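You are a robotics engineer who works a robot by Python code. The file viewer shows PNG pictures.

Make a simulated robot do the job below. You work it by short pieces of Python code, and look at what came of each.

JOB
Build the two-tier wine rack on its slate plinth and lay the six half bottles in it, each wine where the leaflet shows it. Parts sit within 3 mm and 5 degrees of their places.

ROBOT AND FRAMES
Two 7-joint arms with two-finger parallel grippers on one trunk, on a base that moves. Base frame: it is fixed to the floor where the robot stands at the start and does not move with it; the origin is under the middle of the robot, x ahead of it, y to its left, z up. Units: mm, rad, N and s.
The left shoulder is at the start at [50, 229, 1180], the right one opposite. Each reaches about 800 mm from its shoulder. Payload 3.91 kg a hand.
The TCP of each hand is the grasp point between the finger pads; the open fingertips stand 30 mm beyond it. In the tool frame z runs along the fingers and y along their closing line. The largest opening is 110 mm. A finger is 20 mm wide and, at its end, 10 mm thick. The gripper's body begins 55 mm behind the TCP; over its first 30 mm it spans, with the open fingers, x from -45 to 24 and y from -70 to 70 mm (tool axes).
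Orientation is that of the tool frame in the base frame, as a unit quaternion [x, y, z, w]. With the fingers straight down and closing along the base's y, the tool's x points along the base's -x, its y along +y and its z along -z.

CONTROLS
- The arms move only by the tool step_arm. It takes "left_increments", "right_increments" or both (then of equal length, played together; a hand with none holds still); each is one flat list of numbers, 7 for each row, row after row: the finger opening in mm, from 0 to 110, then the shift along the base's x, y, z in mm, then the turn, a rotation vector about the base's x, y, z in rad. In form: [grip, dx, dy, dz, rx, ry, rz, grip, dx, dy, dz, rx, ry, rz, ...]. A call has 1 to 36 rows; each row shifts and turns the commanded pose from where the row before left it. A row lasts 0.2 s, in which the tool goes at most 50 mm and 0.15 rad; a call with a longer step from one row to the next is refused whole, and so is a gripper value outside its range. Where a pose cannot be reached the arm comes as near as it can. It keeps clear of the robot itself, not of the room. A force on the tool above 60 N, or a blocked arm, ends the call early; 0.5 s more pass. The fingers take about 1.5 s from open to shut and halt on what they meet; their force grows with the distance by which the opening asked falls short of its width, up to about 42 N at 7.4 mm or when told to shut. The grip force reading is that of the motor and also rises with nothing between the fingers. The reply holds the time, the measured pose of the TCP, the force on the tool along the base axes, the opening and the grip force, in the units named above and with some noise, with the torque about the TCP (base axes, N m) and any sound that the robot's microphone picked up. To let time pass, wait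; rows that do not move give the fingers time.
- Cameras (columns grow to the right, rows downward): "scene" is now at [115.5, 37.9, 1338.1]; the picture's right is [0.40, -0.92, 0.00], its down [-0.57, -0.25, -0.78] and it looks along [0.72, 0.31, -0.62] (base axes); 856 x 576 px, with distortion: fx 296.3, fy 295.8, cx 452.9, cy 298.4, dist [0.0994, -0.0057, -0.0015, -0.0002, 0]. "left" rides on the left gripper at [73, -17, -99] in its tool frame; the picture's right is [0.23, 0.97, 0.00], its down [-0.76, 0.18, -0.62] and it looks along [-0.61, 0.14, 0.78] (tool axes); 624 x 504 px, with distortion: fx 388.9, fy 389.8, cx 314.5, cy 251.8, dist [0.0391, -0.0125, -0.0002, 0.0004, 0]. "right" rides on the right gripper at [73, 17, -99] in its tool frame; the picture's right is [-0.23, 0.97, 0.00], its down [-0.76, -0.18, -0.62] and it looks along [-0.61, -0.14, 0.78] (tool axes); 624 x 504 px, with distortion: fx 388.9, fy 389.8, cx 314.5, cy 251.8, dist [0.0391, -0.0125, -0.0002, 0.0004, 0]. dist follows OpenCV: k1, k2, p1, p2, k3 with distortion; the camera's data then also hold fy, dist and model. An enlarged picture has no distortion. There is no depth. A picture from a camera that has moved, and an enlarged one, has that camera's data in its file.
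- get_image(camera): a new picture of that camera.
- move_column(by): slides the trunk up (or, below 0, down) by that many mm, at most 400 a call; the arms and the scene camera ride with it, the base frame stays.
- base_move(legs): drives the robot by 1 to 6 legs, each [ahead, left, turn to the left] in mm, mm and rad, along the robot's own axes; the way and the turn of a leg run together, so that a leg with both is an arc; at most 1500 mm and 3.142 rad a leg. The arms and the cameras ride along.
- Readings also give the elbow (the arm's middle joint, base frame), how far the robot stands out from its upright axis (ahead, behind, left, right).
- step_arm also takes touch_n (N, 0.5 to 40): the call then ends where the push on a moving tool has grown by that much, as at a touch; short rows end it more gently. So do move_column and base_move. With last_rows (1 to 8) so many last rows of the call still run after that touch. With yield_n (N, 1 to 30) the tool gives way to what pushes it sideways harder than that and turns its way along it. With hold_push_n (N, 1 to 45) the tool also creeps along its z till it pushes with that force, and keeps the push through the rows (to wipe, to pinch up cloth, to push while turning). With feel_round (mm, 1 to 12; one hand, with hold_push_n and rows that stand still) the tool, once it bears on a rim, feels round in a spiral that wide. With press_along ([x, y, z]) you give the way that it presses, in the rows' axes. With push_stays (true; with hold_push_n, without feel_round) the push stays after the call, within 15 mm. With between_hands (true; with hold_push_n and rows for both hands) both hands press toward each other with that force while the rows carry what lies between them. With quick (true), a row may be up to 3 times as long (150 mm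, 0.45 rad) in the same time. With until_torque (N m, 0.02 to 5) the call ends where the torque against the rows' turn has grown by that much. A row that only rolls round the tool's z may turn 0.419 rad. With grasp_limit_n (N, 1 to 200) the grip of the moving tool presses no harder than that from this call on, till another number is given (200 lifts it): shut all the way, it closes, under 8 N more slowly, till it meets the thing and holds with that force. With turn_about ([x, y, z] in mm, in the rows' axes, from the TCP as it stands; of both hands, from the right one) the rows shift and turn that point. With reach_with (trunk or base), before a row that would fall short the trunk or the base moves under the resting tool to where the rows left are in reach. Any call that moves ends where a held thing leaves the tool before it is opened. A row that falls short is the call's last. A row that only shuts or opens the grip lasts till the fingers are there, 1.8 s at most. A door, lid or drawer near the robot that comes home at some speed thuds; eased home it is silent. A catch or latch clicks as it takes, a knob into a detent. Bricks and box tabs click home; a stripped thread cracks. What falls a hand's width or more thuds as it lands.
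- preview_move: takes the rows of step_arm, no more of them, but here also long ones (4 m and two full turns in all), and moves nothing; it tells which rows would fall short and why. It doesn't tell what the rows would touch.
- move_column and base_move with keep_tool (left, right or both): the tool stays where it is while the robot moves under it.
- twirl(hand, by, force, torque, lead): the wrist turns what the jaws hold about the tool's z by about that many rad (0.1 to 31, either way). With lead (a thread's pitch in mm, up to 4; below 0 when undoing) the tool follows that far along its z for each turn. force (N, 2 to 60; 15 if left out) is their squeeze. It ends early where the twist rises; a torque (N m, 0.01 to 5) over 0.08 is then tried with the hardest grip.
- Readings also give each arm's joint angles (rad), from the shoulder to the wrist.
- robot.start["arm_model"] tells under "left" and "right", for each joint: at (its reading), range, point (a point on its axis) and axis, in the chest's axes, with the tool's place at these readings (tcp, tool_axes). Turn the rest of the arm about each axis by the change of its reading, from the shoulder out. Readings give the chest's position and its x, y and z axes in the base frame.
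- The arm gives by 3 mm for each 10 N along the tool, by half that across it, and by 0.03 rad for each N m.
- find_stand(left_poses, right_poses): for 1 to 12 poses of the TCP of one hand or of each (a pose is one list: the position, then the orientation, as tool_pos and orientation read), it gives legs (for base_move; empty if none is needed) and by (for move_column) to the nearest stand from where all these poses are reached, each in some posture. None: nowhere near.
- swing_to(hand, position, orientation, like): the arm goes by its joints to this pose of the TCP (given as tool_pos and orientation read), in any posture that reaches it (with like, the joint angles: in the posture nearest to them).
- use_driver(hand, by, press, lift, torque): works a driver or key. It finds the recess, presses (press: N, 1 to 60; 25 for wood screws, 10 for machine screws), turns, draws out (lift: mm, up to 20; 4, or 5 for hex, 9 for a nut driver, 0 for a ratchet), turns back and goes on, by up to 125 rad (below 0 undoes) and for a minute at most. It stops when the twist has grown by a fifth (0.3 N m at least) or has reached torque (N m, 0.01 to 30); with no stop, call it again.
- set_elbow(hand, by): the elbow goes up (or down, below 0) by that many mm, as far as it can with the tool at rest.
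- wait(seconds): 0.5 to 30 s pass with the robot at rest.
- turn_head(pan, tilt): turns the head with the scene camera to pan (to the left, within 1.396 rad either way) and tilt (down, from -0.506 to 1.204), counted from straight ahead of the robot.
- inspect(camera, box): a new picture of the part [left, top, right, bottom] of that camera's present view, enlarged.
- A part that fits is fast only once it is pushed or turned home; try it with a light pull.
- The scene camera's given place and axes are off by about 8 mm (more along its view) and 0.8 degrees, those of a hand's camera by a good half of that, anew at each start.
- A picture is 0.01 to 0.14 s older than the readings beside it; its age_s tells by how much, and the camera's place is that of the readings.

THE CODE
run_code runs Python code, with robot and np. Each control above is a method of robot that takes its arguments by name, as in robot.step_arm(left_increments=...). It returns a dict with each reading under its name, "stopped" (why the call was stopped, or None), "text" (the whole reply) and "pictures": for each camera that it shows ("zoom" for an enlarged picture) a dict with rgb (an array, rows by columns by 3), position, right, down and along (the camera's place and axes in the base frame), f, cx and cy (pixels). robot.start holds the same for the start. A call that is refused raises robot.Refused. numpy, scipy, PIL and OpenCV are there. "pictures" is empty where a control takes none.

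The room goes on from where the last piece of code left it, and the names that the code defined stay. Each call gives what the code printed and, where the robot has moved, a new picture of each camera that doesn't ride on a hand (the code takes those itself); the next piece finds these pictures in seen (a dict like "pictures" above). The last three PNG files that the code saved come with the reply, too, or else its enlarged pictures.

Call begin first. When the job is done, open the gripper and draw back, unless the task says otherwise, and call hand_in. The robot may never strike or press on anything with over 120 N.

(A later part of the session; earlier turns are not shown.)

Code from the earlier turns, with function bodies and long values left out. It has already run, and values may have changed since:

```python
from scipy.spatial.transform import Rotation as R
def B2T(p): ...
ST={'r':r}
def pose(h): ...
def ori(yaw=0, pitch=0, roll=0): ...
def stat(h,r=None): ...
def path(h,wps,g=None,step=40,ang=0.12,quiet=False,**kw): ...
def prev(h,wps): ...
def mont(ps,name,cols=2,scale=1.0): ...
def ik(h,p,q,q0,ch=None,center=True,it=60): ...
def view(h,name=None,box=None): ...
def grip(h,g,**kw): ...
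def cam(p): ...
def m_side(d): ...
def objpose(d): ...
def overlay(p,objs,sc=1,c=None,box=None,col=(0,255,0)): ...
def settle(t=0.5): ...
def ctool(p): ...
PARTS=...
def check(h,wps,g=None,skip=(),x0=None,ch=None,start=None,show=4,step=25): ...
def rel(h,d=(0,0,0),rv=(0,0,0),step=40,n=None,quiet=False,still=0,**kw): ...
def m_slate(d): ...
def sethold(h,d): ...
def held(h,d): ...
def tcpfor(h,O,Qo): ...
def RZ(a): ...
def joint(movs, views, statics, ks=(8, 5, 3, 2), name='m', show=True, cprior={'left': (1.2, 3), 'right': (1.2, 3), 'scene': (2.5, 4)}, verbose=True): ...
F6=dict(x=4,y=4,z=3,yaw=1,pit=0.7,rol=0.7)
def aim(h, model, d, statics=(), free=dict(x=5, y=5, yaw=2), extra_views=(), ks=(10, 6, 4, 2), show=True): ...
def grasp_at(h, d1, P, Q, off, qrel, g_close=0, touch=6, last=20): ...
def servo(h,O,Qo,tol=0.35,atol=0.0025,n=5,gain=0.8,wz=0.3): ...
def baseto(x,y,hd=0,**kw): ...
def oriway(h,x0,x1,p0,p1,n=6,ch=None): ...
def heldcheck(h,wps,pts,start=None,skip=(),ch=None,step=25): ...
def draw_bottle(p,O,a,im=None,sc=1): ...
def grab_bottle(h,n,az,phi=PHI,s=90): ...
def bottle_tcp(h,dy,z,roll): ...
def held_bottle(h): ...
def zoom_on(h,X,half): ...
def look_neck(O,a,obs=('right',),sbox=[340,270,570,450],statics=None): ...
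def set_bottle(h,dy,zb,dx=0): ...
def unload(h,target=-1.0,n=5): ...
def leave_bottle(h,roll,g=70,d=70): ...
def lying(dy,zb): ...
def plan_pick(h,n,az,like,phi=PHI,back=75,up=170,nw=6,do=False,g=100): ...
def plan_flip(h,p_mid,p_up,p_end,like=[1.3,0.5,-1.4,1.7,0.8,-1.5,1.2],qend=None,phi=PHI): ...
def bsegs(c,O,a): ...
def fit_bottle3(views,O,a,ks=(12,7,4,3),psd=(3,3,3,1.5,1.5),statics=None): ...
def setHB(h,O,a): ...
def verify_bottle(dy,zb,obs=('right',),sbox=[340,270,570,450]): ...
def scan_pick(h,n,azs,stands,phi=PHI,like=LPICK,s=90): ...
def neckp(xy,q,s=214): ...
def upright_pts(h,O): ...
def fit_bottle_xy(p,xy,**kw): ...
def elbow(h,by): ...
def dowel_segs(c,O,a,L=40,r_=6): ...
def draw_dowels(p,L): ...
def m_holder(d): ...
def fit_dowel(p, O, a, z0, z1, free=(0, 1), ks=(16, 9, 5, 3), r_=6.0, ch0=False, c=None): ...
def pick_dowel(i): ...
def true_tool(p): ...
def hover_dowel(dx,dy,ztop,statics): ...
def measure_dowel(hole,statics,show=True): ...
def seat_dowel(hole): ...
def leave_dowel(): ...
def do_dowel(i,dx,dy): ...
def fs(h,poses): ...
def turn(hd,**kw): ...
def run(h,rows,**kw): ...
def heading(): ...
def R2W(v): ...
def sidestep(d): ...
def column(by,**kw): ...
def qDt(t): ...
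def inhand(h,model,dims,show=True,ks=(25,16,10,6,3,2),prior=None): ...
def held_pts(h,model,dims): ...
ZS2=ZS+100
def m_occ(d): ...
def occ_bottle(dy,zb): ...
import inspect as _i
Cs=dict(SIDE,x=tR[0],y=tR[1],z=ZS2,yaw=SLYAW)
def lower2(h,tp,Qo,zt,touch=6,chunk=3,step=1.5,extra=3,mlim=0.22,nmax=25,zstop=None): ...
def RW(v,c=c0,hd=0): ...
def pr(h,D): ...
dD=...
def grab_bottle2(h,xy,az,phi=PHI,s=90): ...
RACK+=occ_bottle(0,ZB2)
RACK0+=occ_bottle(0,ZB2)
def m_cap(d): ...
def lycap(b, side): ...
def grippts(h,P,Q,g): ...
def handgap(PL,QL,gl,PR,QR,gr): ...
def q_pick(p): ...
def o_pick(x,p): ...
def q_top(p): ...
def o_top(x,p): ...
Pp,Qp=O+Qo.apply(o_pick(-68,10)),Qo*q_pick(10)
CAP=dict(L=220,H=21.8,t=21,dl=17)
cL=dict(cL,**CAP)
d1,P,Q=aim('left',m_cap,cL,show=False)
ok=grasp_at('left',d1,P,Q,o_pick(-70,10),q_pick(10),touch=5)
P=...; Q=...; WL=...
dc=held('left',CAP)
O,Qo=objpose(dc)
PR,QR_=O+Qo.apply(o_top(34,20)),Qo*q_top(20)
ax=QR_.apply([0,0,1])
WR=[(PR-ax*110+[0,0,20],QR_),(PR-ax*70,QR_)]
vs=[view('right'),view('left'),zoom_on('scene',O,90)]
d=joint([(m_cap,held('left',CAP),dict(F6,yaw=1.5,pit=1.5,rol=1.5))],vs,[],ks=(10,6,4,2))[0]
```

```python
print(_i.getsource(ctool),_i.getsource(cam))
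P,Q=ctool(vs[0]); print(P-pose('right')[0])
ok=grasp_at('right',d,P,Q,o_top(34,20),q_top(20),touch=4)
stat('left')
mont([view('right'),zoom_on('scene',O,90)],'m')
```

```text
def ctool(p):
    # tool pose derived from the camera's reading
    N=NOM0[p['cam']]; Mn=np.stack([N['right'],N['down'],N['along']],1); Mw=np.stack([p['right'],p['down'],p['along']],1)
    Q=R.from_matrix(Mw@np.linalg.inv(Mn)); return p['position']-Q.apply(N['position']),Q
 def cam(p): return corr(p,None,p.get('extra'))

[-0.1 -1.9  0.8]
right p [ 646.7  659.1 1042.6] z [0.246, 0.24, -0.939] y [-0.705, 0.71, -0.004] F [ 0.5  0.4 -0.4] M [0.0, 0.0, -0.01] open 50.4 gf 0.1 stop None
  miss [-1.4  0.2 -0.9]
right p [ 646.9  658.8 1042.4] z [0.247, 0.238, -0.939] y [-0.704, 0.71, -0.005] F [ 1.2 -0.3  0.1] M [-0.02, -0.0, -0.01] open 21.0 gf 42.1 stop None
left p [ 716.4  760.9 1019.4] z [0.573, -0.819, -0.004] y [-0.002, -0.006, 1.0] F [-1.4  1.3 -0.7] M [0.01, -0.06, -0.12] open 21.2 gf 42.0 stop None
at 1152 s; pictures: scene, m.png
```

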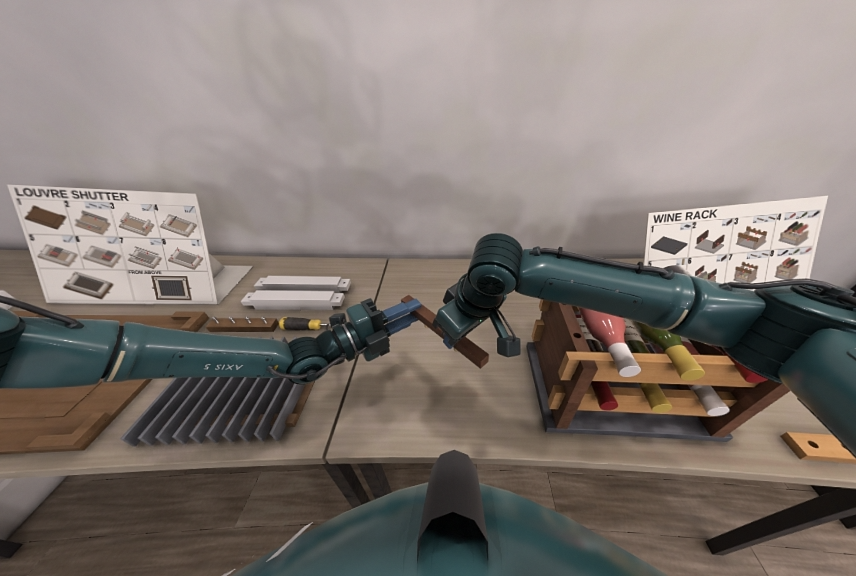

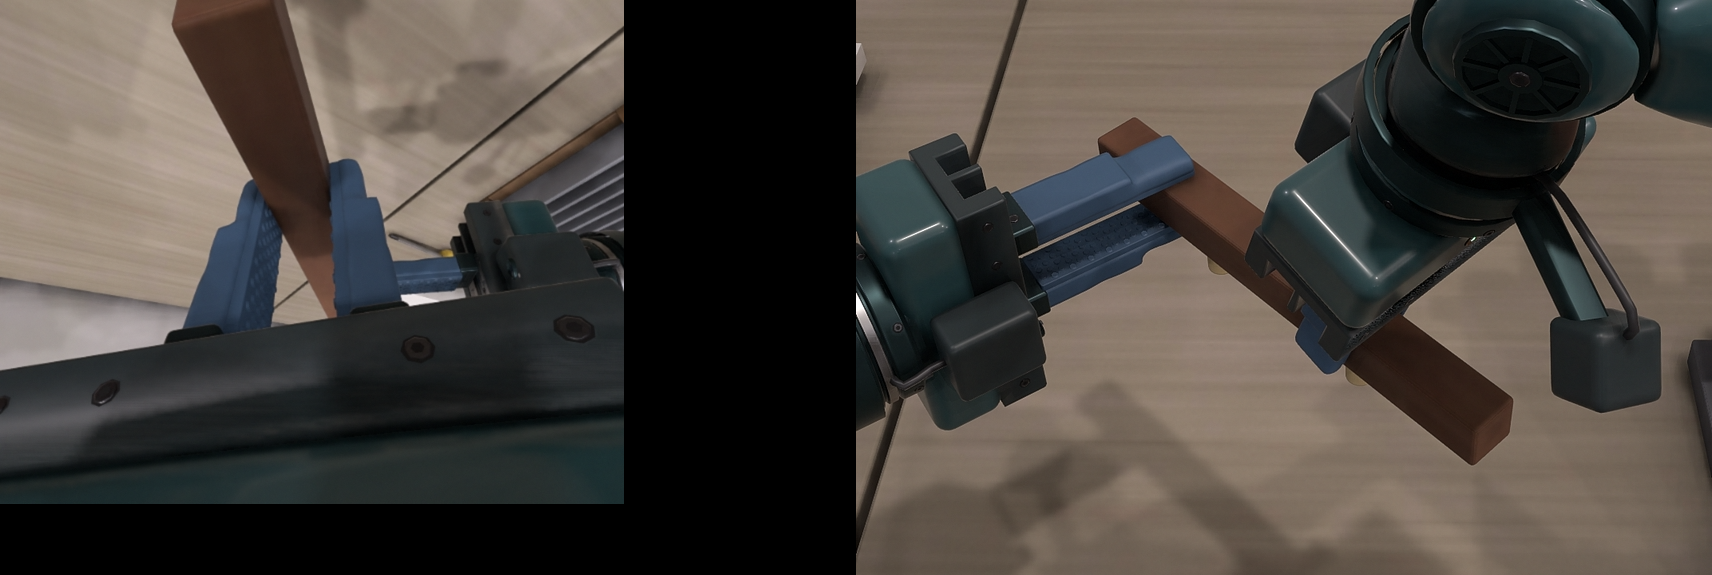

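```python
grip('left',50); settle(); P,Q=pose('left'); rel('left',-Q.apply([0,0,80]),step=20); stat('right')
ZS3=ZS2+100; tcL=np.array([682.0,451.1,0]); QcL=RZ(180-0.9)
pts=held_pts('right',m_cap,CAP); del PARTS['capL']
P,Q=pose('right'); ph,qh=tcpfor('right',[tcL[0],tcL[1],ZS3+32],QcL); pe,qe=tcpfor('right',[tcL[0],tcL[1],ZS3],QcL); print(ph,pe)
WR=[(P+[0,0,110],Q),([ph[0],ph[1]+30,1160],qh),(ph,qh)]
x=check('right',WR,g=22); heldcheck('right',WR,pts); check('right',[(pe,qe)],g=28,x0=x,start=(ph,qh))
WL=[([690,800,1120],ori(-70,60)),([680,620,1130],ori(-88,32))]; check('left',WL,g=110); print(handgap(WL[-1][0],WL[-1][1],110,ph,qh,22))
```

```text
left p [ 671.7  824.9 1022. ] z [0.574, -0.819, -0.002] y [-0.002, -0.005, 1.0] F [0.9 0.5 0.5] M [-0.03, -0.03, 0.0] open 49.7 gf 0.0 stop None
right p [ 646.7  659.2 1043. ] z [0.247, 0.238, -0.939] y [-0.704, 0.71, -0.005] F [-0.3  0.3 -0.1] M [-0.0, -0.01, 0.0] open 21.0 gf 41.4 stop None
[ 636.9  451.8 1109.6] [ 636.9  451.8 1077.6]
-> [ 646.7  659.2 1153. ] err 0.0 margin 0.45 j [1.47, 0.39, -1.27, 1.8, 1.33, -1.55, 0.57] elb [ 525.  334. 1251.] [('b2M', 'upper', 91), ('b2L', 'fore', 101), ('R4', 'upper', 113), ('b2R', 'upper', 117)]
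-> [ 636.9  481.8 1160. ] err 0.0 margin 0.29 j [1.45, 0.83, -1.21, 2.06, 1.29, -1.72, 1.16] elb [ 453.  219. 1256.] [('b2L', 'fing', 79), ('D', 'fing', 84), ('R4', 'fing', 90), ('b2M', 'upper', 132)]
-> [ 636.9  451.8 1109.6] err 0.0 margin 0.33 j [1.34, 0.94, -1.26, 2.09, 1.2, -1.59, 1.1] elb [ 424.  196. 1236.] [('b2L', 'fing', 23), ('D', 'fing', 34), ('R4', 'fing', 47), ('b2M', 'fing', 96)]
   held -> [ 646.7  659.2 1153. ] [('R4', 126), ('D', 143), ('R3', 153), ('dowels', 166)]
   held -> [ 636.9  481.8 1160. ] [('D', 66), ('R4', 71), ('R2', 71), ('b2L', 73)]
   held -> [ 636.9  451.8 1109.6] [('D', 15), ('b2L', 23), ('R4', 32), ('R2', 32)]
-> [ 636.9  451.8 1077.6] err 0.0 margin 0.42 j [1.28, 0.94, -1.29, 2.09, 1.13, -1.53, 1.11] elb [ 420.  195. 1224.] [('D', 'fing', 3), ('b2L', 'fing', 5), ('R4', 'fing', 31), ('b1L', 'fing', 80)]
-> [ 690.  800. 1120.] err 326.7 margin 0.00 j [2.4, 0.63, -2.57, 2.02, -1.91, -0.53, 3.0] elb [ 425. 1068. 1455.] [('table', 'any', 138), ('R4', 'fing', 246), ('D', 'fing', 259), ('R2', 'fing', 275)]
-> [ 680.  620. 1130.] err 432.0 margin 0.00 j [2.58, -0.34, -2.57, 1.83, -1.74, -0.76, 3.0] elb [ 404.  778. 1511.] [('D', 'fing', 106), ('R4', 'fing', 112), ('b2L', 'fing', 131), ('b2M', 'fing', 179)]
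84.96326736481782
at 1155 s; pictures: scene
```

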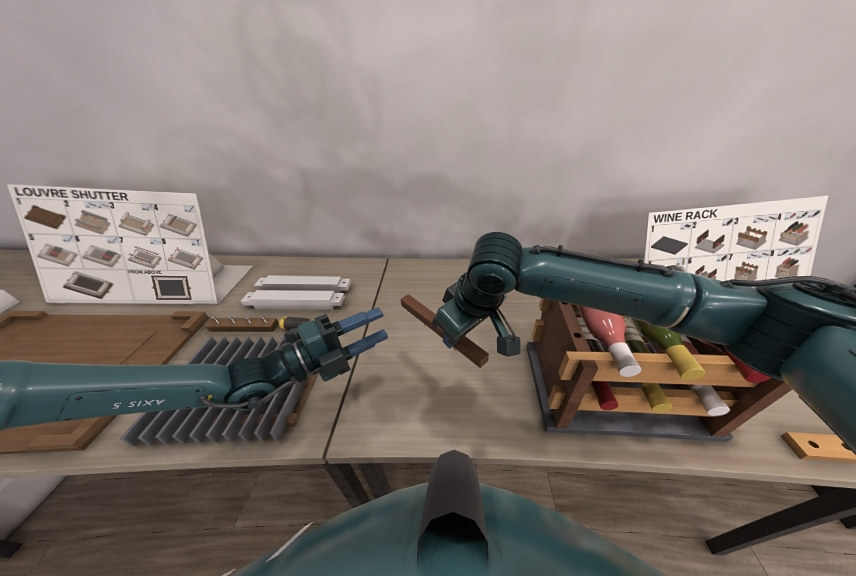

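```python
path('right',[(P+[0,0,115],Q),([650,620,1165],qh)],step=25)
PLo=np.array([690,800,1120.]); QLo=ori(-88,32)
x0=np.array(ST['r']['left_joint angles']); x1,e,m,el=ik('left',PLo,QLo,[1.3,0.8,-1.2,1.7,1.6,-1.4,-0.6]); print(x1,e,m)
WL=oriway('left',x0,x1,pose('left')[0],PLo,8); check('left',WL,g=50); prev('left',WL)
print([round(handgap(w[0],w[1],50,*pose('right'),22)) for w in WL])
```

```text
right p [ 650.2  622.1 1164.5] z [0.346, -0.007, -0.938] y [0.017, 1.0, -0.001] F [ 0.2  0.2 -0.2] M [0.0, 0.01, 0.0] open 21.0 gf 42.1 stop None
[ 1.4  0.8 -1.3  1.6  1.8 -1.3 -0.8] 1.3571590671368124e-13 0.7343486514974966
-> [ 673.7  822.1 1034.3] err 0.0 margin 0.51 j [1.09, 0.99, -1.93, 1.88, -1.47, -0.87, 1.06] elb [ 403. 1144. 1189.] [('table', 'any', 128), ('R2', 'fing', 322), ('R4', 'fing', 324), ('R1', 'fing', 327)]
-> [ 676.   818.9 1046.6] err 0.0 margin 0.52 j [0.99, 0.9, -1.82, 1.99, -1.07, -1.15, 0.68] elb [ 413. 1125. 1161.] [('table', 'any', 131), ('R4', 'body', 302), ('R3', 'body', 303), ('D', 'body', 320)]
-> [ 678.3  815.8 1058.8] err 0.0 margin 0.43 j [0.96, 0.78, -1.7, 2.08, -0.7, -1.44, 0.44] elb [ 433. 1097. 1142.] [('table', 'any', 146), ('R4', 'body', 277), ('R3', 'body', 283), ('D', 'body', 294)]
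-> [ 680.7  812.6 1071. ] err 0.0 margin 0.34 j [0.99, 0.67, -1.54, 2.13, -0.3, -1.67, 0.28] elb [ 455. 1071. 1140.] [('table', 'any', 172), ('R4', 'body', 250), ('D', 'body', 266), ('R3', 'body', 269)]
-> [ 683.   809.5 1083.3] err 0.0 margin 0.25 j [1.05, 0.63, -1.33, 2.13, 0.17, -1.76, 0.18] elb [ 471. 1060. 1152.] [('table', 'any', 204), ('R4', 'body', 245), ('D', 'body', 261), ('R3', 'body', 272)]
-> [ 685.3  806.3 1095.5] err 0.0 margin 0.26 j [1.09, 0.64, -1.13, 2.05, 0.66, -1.71, 0.02] elb [ 475. 1065. 1168.] [('table', 'any', 217), ('R4', 'body', 250), ('D', 'body', 266), ('R3', 'body', 285)]
-> [ 687.7  803.2 1107.8] err 0.0 margin 0.34 j [1.1, 0.68, -0.96, 1.88, 1.13, -1.6, -0.28] elb [ 471. 1076. 1176.] [('table', 'any', 233), ('R4', 'body', 269), ('D', 'body', 285), ('R2', 'body', 306)]
-> [ 690.  800. 1120.] err 0.0 margin 0.44 j [1.06, 0.67, -0.82, 1.63, 1.56, -1.57, -0.71] elb [ 469. 1075. 1169.] [('table', 'any', 252), ('R4', 'fing', 303), ('R2', 'fing', 306), ('D', 'fing', 315)]
every row is in reach
[171, 144, 115, 78, 43, 47, 69, 98]
at 1158 s; pictures: scene
```

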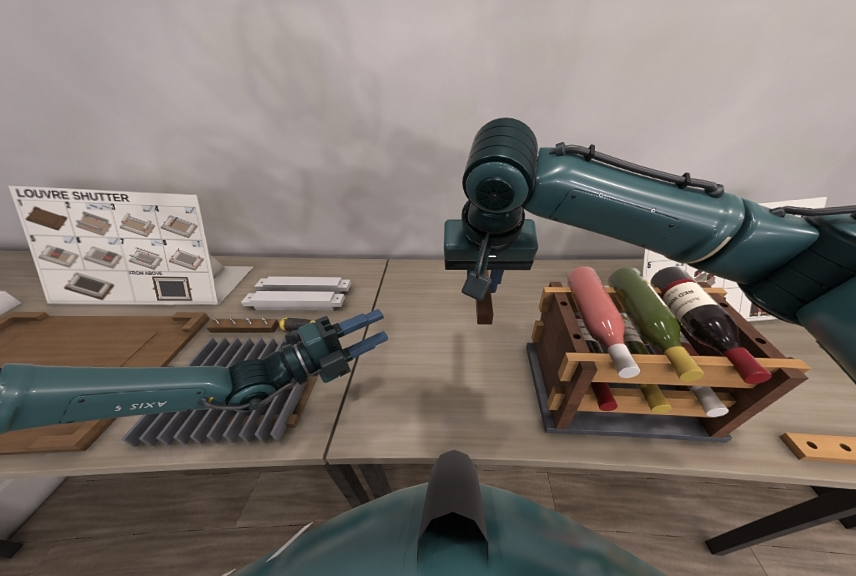

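```python
path('right',[([650,545,1165],qh)],step=25)
path('left',WL,g=50,step=30)
baseto(165,580,0)
WR=[([ph[0],ph[1],1150],qh),(ph,qh)]; check('right',WR,g=22); heldcheck('right',WR,pts)
path('right',WR,step=20)
WL=[([690,615,1125],ori(-88,34))]; check('left',WL,g=110); print(handgap(WL[-1][0],WL[-1][1],110,ph,qh,22)); path('left',WL,g=110)
zs=zoom_on('scene',np.array([680,400,1000.]),110)
vs=[zs,view('left'),view('right')]
RACK1=[o for o in RACK0]+[(m_side,Cs)]
d,dD=joint([(m_cap,held('right',CAP),dict(F6,pit=1.5,rol=1.5,H=0.7,t=0.7)),(m_side,dict(dD),dict(x=1,y=1,yaw=0.3,rol=0.4))],vs,RACK1,ks=(10,6,4,3,2)); print(held('right',CAP))
```

```text
right p [ 648.6  544.4 1165.2] z [0.341, -0.003, -0.94] y [0.014, 1.0, 0.002] F [ 0.3 -0.1 -0.4] M [-0.01, 0.07, 0.0] open 21.0 gf 42.2 stop None
left p [ 690.4  799.8 1119.8] z [0.025, -0.531, -0.847] y [0.999, 0.04, 0.005] F [0.4 0.3 0. ] M [0.02, 0.0, 0.03] open 49.7 gf 0.0 stop None
base [ 165.1  580.1 1276. ] hd 0.0 dt 1.8 None ['stops so far: 1']
-> [ 636.9  451.8 1150. ] err 0.0 margin 0.28 j [1.45, 0.65, -1.25, 1.95, 1.23, -1.73, 1.24] elb [ 473.  180. 1251.] [('b2L', 'fing', 56), ('D', 'fing', 74), ('R4', 'fing', 81), ('b2M', 'fing', 113)]
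-> [ 636.9  451.8 1109.6] err 0.0 margin 0.31 j [1.38, 0.66, -1.3, 1.97, 1.15, -1.66, 1.25] elb [ 468.  176. 1232.] [('b2L', 'fing', 23), ('D', 'fing', 34), ('R4', 'fing', 47), ('b2M', 'fing', 96)]
   held -> [ 636.9  451.8 1150. ] [('b2L', 44), ('D', 55), ('R2', 62), ('R4', 62)]
   held -> [ 636.9  451.8 1109.6] [('D', 15), ('b2L', 23), ('R4', 32), ('R2', 32)]
right p [ 637.7  451.1 1108.3] z [0.345, -0.01, -0.939] y [0.017, 1.0, -0.005] F [-0.2  0.7 -1.2] M [0.02, 0.05, 0.01] open 20.9 gf 41.7 stop None
-> [ 690.  615. 1125.] err 0.0 margin 0.46 j [1.16, 0.4, -0.91, 1.47, 1.48, -1.51, -0.63] elb [ 487.  917. 1171.] [('R4', 'fing', 126), ('R2', 'fing', 130), ('D', 'fing', 140), ('b2L', 'fing', 175)]
82.81933479962049
left p [ 689.8  616.  1125.4] z [0.021, -0.557, -0.83] y [0.999, 0.035, 0.001] F [-0.6 -0.9 -0.7] M [-0.05, -0.01, 0.01] open 110.0 gf 0.1 stop None
 cams [[-1.1, -2.1, 1.2, 2.7, -0.1, 1.2], [0.8, -2.3, 1.2, 2.8, 1.2, 2.7], [1.9, -1.1, 1.1, 3.0, 2.5, 0.4]] med 0.29 n 1379
   x=681.90(0.22) y=448.86(0.17) z=1077.63(0.16) yaw=179.28(0.09) pit=0.13(0.09) rol=0.29(0.23) H=20.93(0.14) t=21.29(0.13)
   x=682.26(0.09) y=450.54(0.12) yaw=-0.65(0.05) rol=0.02(0.08)
{'L': 220, 'H': 21.8, 't': 21, 'dl': 17, 'x': np.float64(682.5960208739677), 'y': np.float64(450.34331581662065), 'z': np.float64(1075.7558205054854), 'yaw': np.float64(178.99872307239562), 'pit': np.float64(0.19654947504769135), 'rol': np.float64(0.2687589452099456)}
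at 1169 s; pictures: scene, m.png
```

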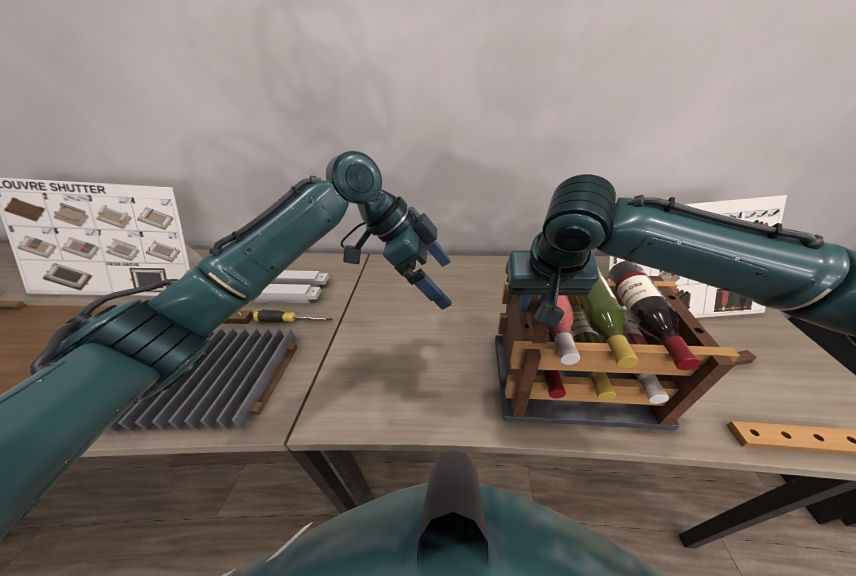

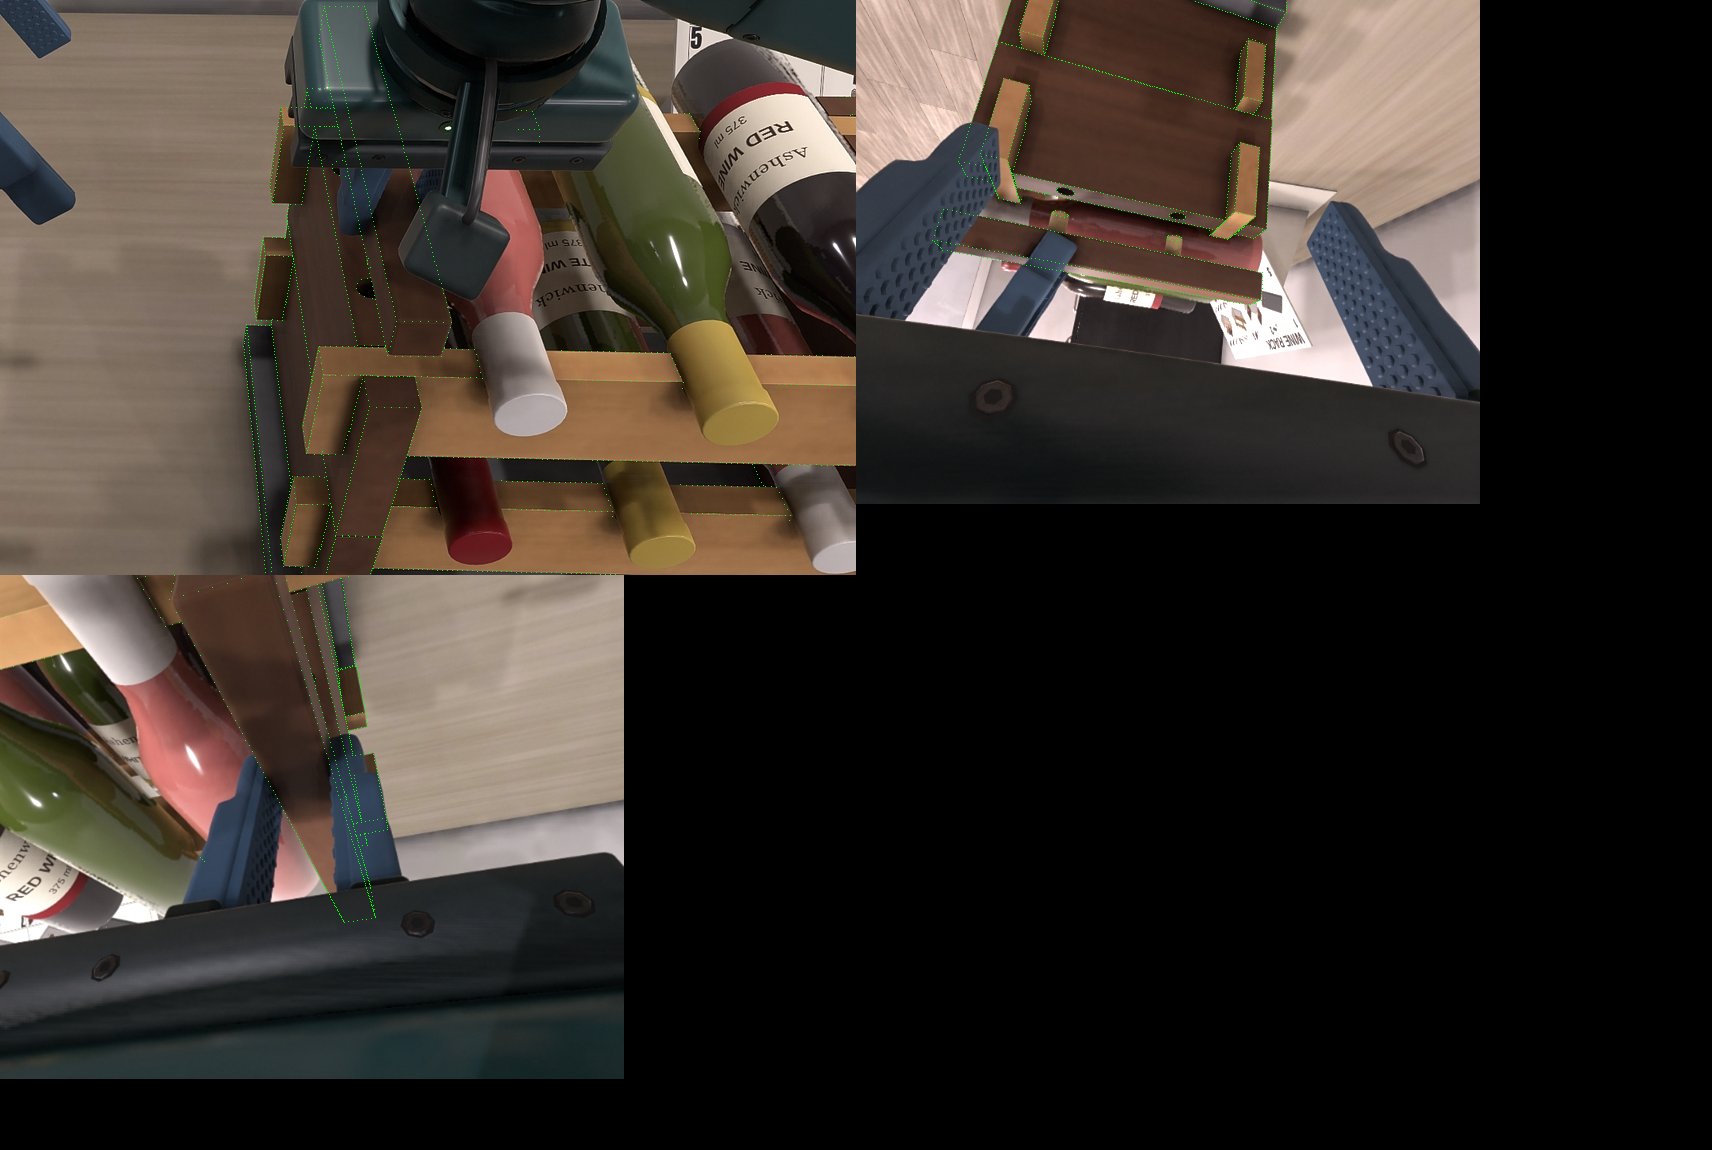

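```python
CAP=dict(L=220,H=21.2,t=21.3,dl=17)
sethold('right',d)
tcL=np.array([682.2,450.7,0]); QcL=RZ(179.2)
servo('right',[tcL[0],tcL[1],ZS3+22],QcL,n=4,gain=0.6)
zl=zoom_on('left',np.array([682,451,1055.]),110)
vs=[zoom_on('scene',np.array([680,400,1000.]),110),view('left'),view('right'),zl]
d,dD=joint([(m_cap,held('right',CAP),dict(F6,pit=1.5,rol=1.5)),(m_side,dict(dD),dict(x=1,y=1,yaw=0.3,rol=0.4))],vs,RACK1,ks=(6,4,3,2),show=False); print(held('right',CAP))
mont([overlay(zl,[(m_cap,d),(m_side,dD)],2)],'m',cols=1)
```

```text
servo 3 [-0.1 -0.8 -0.6] [3.7 0.5 4.4] F [ 0.9 -0.5 -0.1]
 cams [[-0.9, -1.7, 1.2, 2.4, 0.1, 1.1], [0.7, -2.0, 0.9, 2.6, 1.3, 3.4], [0.4, -0.7, 1.0, 2.9, -2.1, 1.4], [0.8, -2.2, 0.1, 0.8, 1.7, 2.7]] med 0.32 n 1839
   x=683.35(0.14) y=449.36(0.19) z=1065.90(0.07) yaw=178.44(0.10) pit=-0.16(0.05) rol=2.17(0.15)
   x=682.30(0.06) y=450.59(0.11) yaw=-0.68(0.05) rol=0.04(0.07)
{'L': 220, 'H': 21.2, 't': 21.3, 'dl': 17, 'x': np.float64(682.2850892962597), 'y': np.float64(451.15929153088376), 'z': np.float64(1066.2538296857035), 'yaw': np.float64(178.94808444302143), 'pit': np.float64(0.033726074872621956), 'rol': np.float64(0.2126424475948052)}
at 1172 s; pictures: scene, m.png
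```

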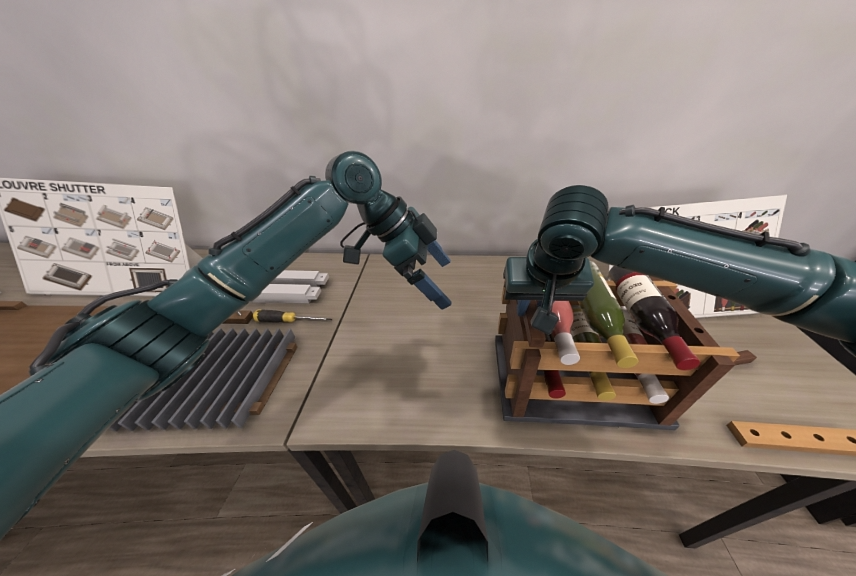

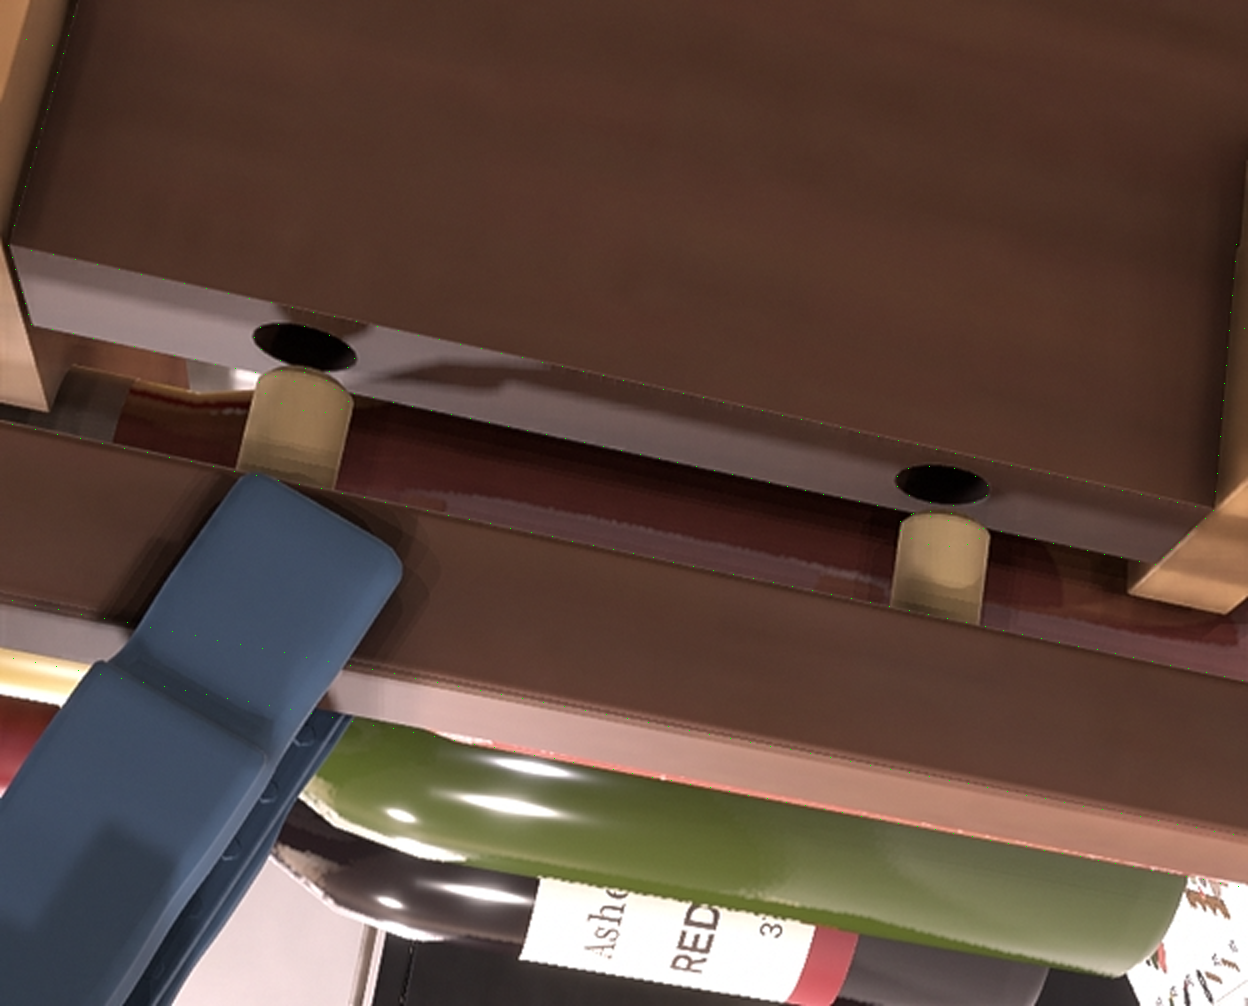

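```python
zs2=zoom_on('scene',np.array([600,451,1055.]),45)
d2,dD2=joint([(m_cap,held('right',CAP),dict(F6,pit=0.5,rol=0.3,yaw=0.4,H=0.5,t=0.5)),(m_side,dict(dD),dict(x=1,y=1,yaw=0.3,rol=0.4))],vs[:3]+[zs2],RACK1,ks=(6,4,3,2),show=False)
mont([overlay(zs2,[(m_cap,d2),(m_side,dD2)]),overlay(vs[2],[(m_cap,d2),(m_side,dD2)])],'m'); stat('right')
```

```text
cams [[-1.2, -2.8, 1.4, 3.3, 0.2, 2.3], [0.5, -2.2, 1.1, 3.2, 1.2, 3.9], [-0.6, -1.7, 0.4, 3.5, -2.7, 6.5], [-2.7, -2.9, 0.4, 0.5, -2.0, 6.5]] med 0.38 n 2048
   x=681.25(0.20) y=449.93(0.14) z=1065.25(0.16) yaw=178.89(0.08) pit=-0.10(0.10) rol=1.05(0.15) H=22.12(0.12) t=21.25(0.08)
   x=682.21(0.05) y=450.58(0.06) yaw=-0.47(0.03) rol=0.07(0.05)
right p [ 637.8  453.8 1098.3] z [0.343, -0.011, -0.939] y [0.023, 1.0, -0.003] F [ 0.9 -0.5 -0.1] M [-0.03, 0.06, -0.02] open 20.9 gf 42.0 stop None
at 1172 s; pictures: m.png
```

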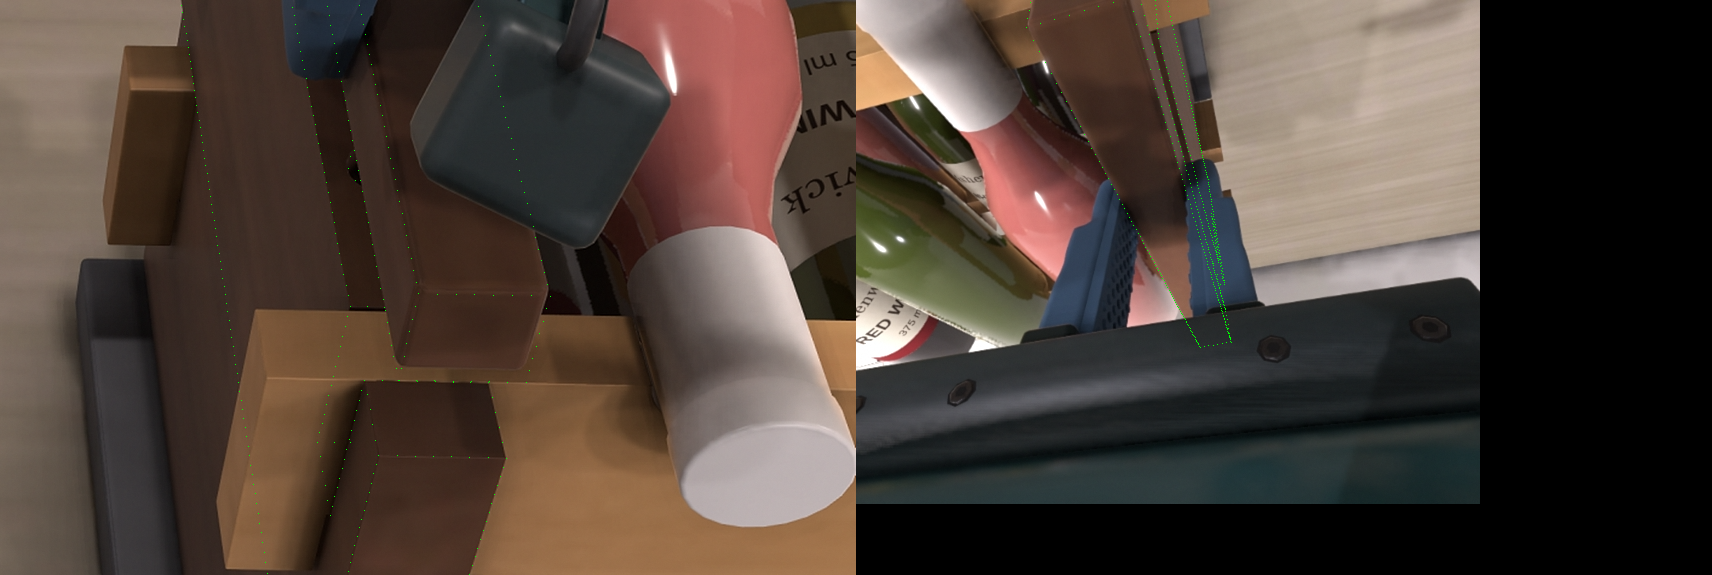

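```python
sethold('right',dict(d,x=683.2,y=450.1,z=1065.9,yaw=178.9,pit=-0.1,rol=0.3))
tcL=np.array([682.3,450.6,0]); QcL=RZ(179.25)
servo('right',[tcL[0],tcL[1],ZS3+20],QcL,n=3,gain=0.6)
rem=lower2('right',tcL,QcL,ZS3,touch=4,chunk=2.5,step=1.25,mlim=0.2); print(rem)
```

```text
servo 2 [ 0.1 -0.2  0.5] [-2.6 -4.3  0.7] F [0.1 0.3 0.1]
   rem 17.7 exy [0.9 1.2] F [-1.2 -0.3  0.5] M [-0.0, 0.05, -0.02] None
   rem 16.7 exy [ 0.3 -0.2] F [-0.3 -1.3  2.4] M [-0.04, -0.0, -0.01] None
   rem 13.4 exy [-0.3 -0.2] F [-0.8 -1.6  1.5] M [-0.09, 0.04, -0.02] None
   rem 11.6 exy [-1.  -0.5] F [ 0.  -0.5  0.5] M [-0.05, 0.03, -0.02] None
   rem 8.4 exy [-0.5 -0.2] F [ 0.9  0.2 -0.1] M [-0.0, -0.03, 0.0] None
   rem 5.1 exy [0.4 0.6] F [-0.2 -0.1 -1.2] M [-0.03, 0.01, 0.02] None
   rem 3.5 exy [0.6 1.5] F [ 0.4 -0.1 -0.8] M [-0.04, 0.01, 0.02] None
   rem 1.5 exy [0.6 0.5] F [0.7 0.6 2.1] M [-0.0, 0.15, -0.01] None
  >> stopped in row 3 (right hand): the force on the tool changed by as much as was asked; the commanded pose now lies on the row's line, as far along as the tool got
   rem 1.5 exy [0.8 0.5] F [-0.2 -0.9  0.5] M [-0.03, 0.11, 0.02] stopped in row 3 (right hand): the force on the tool changed by as much as was asked; the commanded pose now lies on the row's line, as far along as the tool got
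1.5156048677208673
at 1182 s; pictures: scene
```

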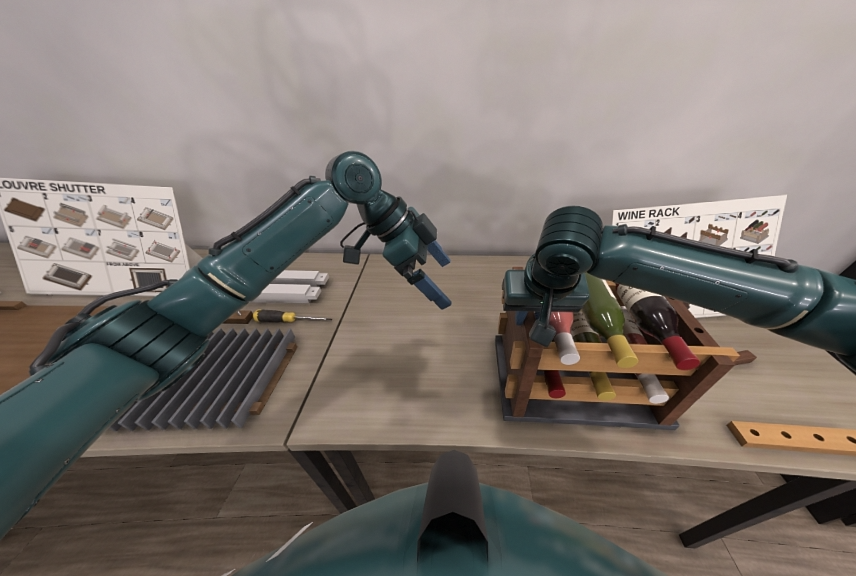

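```python
for i in range(3):
    rel('right',[0,0,-1.2],n=1,still=1,quiet=True); pr('right',CAP)
    if B2T(ST['r']['right_contact_force'])[2]>7: break
zl=zoom_on('left',np.array([682,451,1050.]),190); mont([zl],'m',cols=1,scale=2)
```

```text
[681.48, 450.23, 1044.92, 179.26, -0.2, 0.23] F [-0.2 -1.2  2.7] [-0.06, 0.16, 0.09]
[681.51, 450.32, 1044.92, 179.26, -0.2, 0.23] F [-0.  -3.1  5.8] [-0.13, 0.2, 0.02]
[681.48, 450.23, 1044.92, 179.26, -0.2, 0.23] F [ 0.3 -0.8  6.4] [-0.06, 0.23, -0.02]
at 1184 s; pictures: scene, m.png
```

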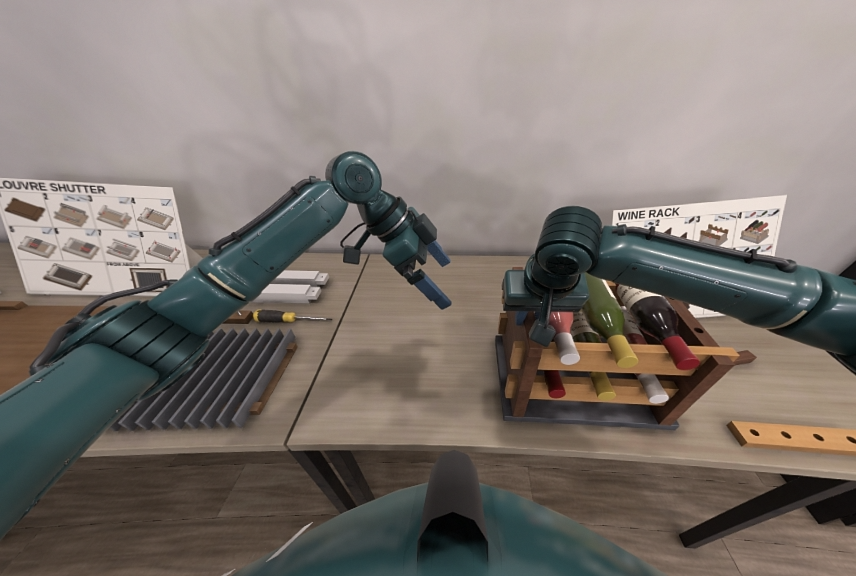

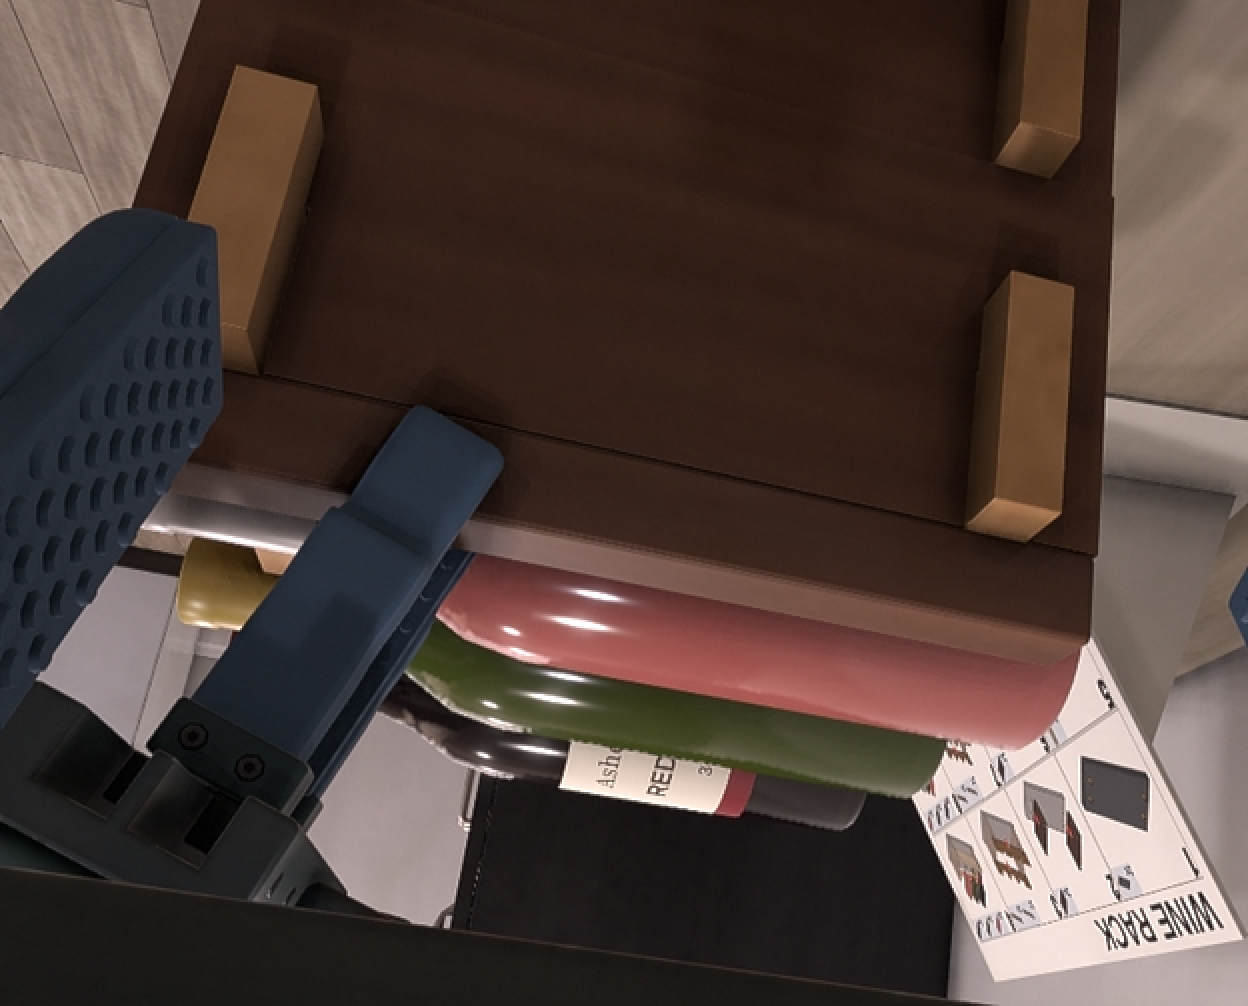

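```python
rel('right',[0,0,2.0],quiet=True); pr('right',CAP)
grip('right',28); settle(); stat('right')
rel('right',[-14,0.5,40],step=8); rel('right',[-20,0,60],step=20)
cLs=dict(CAP,x=682.2,y=450.6,z=ZS3,yaw=179.2,pit=0,rol=0)
vs=[zoom_on('scene',np.array([680,400,1000.]),110),view('left'),view('right')]
d=joint([(m_cap,cLs,dict(F6,H=0.5,t=0.5))],vs,RACK,ks=(6,4,3,2))[0]
```

```text
[681.48, 450.23, 1044.92, 179.26, -0.2, 0.23] F [ 0.9 -2.   5.2] [-0.15, 0.17, 0.04]
right p [ 636.1  453.6 1077.4] z [0.341, -0.01, -0.94] y [0.017, 1.0, -0.004] F [-0.2  0.9  0.9] M [0.01, -0.01, 0.01] open 28.1 gf 0.0 stop None
right p [ 622.5  453.8 1115.4] z [0.344, 0.002, -0.939] y [0.013, 1.0, 0.007] F [ 0.2 -0.7 -0.1] M [0.0, -0.02, -0.01] open 28.1 gf 0.1 stop None
right p [ 602.1  453.3 1176.6] z [0.344, 0.002, -0.939] y [0.013, 1.0, 0.007] F [ 0.3 -0.6  0.4] M [0.02, -0.02, 0.02] open 28.1 gf 0.0 stop None
 cams [[-0.7, -2.6, 1.4, 3.1, 0.5, 1.9], [0.8, -1.9, 0.6, 1.6, -1.7, 0.5], [1.5, -0.3, 1.8, 0.8, 2.7, -0.3]] med 0.34 n 1453
   x=681.33(0.24) y=450.70(0.12) z=1044.62(0.21) yaw=179.32(0.06) pit=0.05(0.09) rol=-0.12(0.27) H=20.58(0.15) t=21.12(0.10)
at 1189 s; pictures: scene, m.png
```

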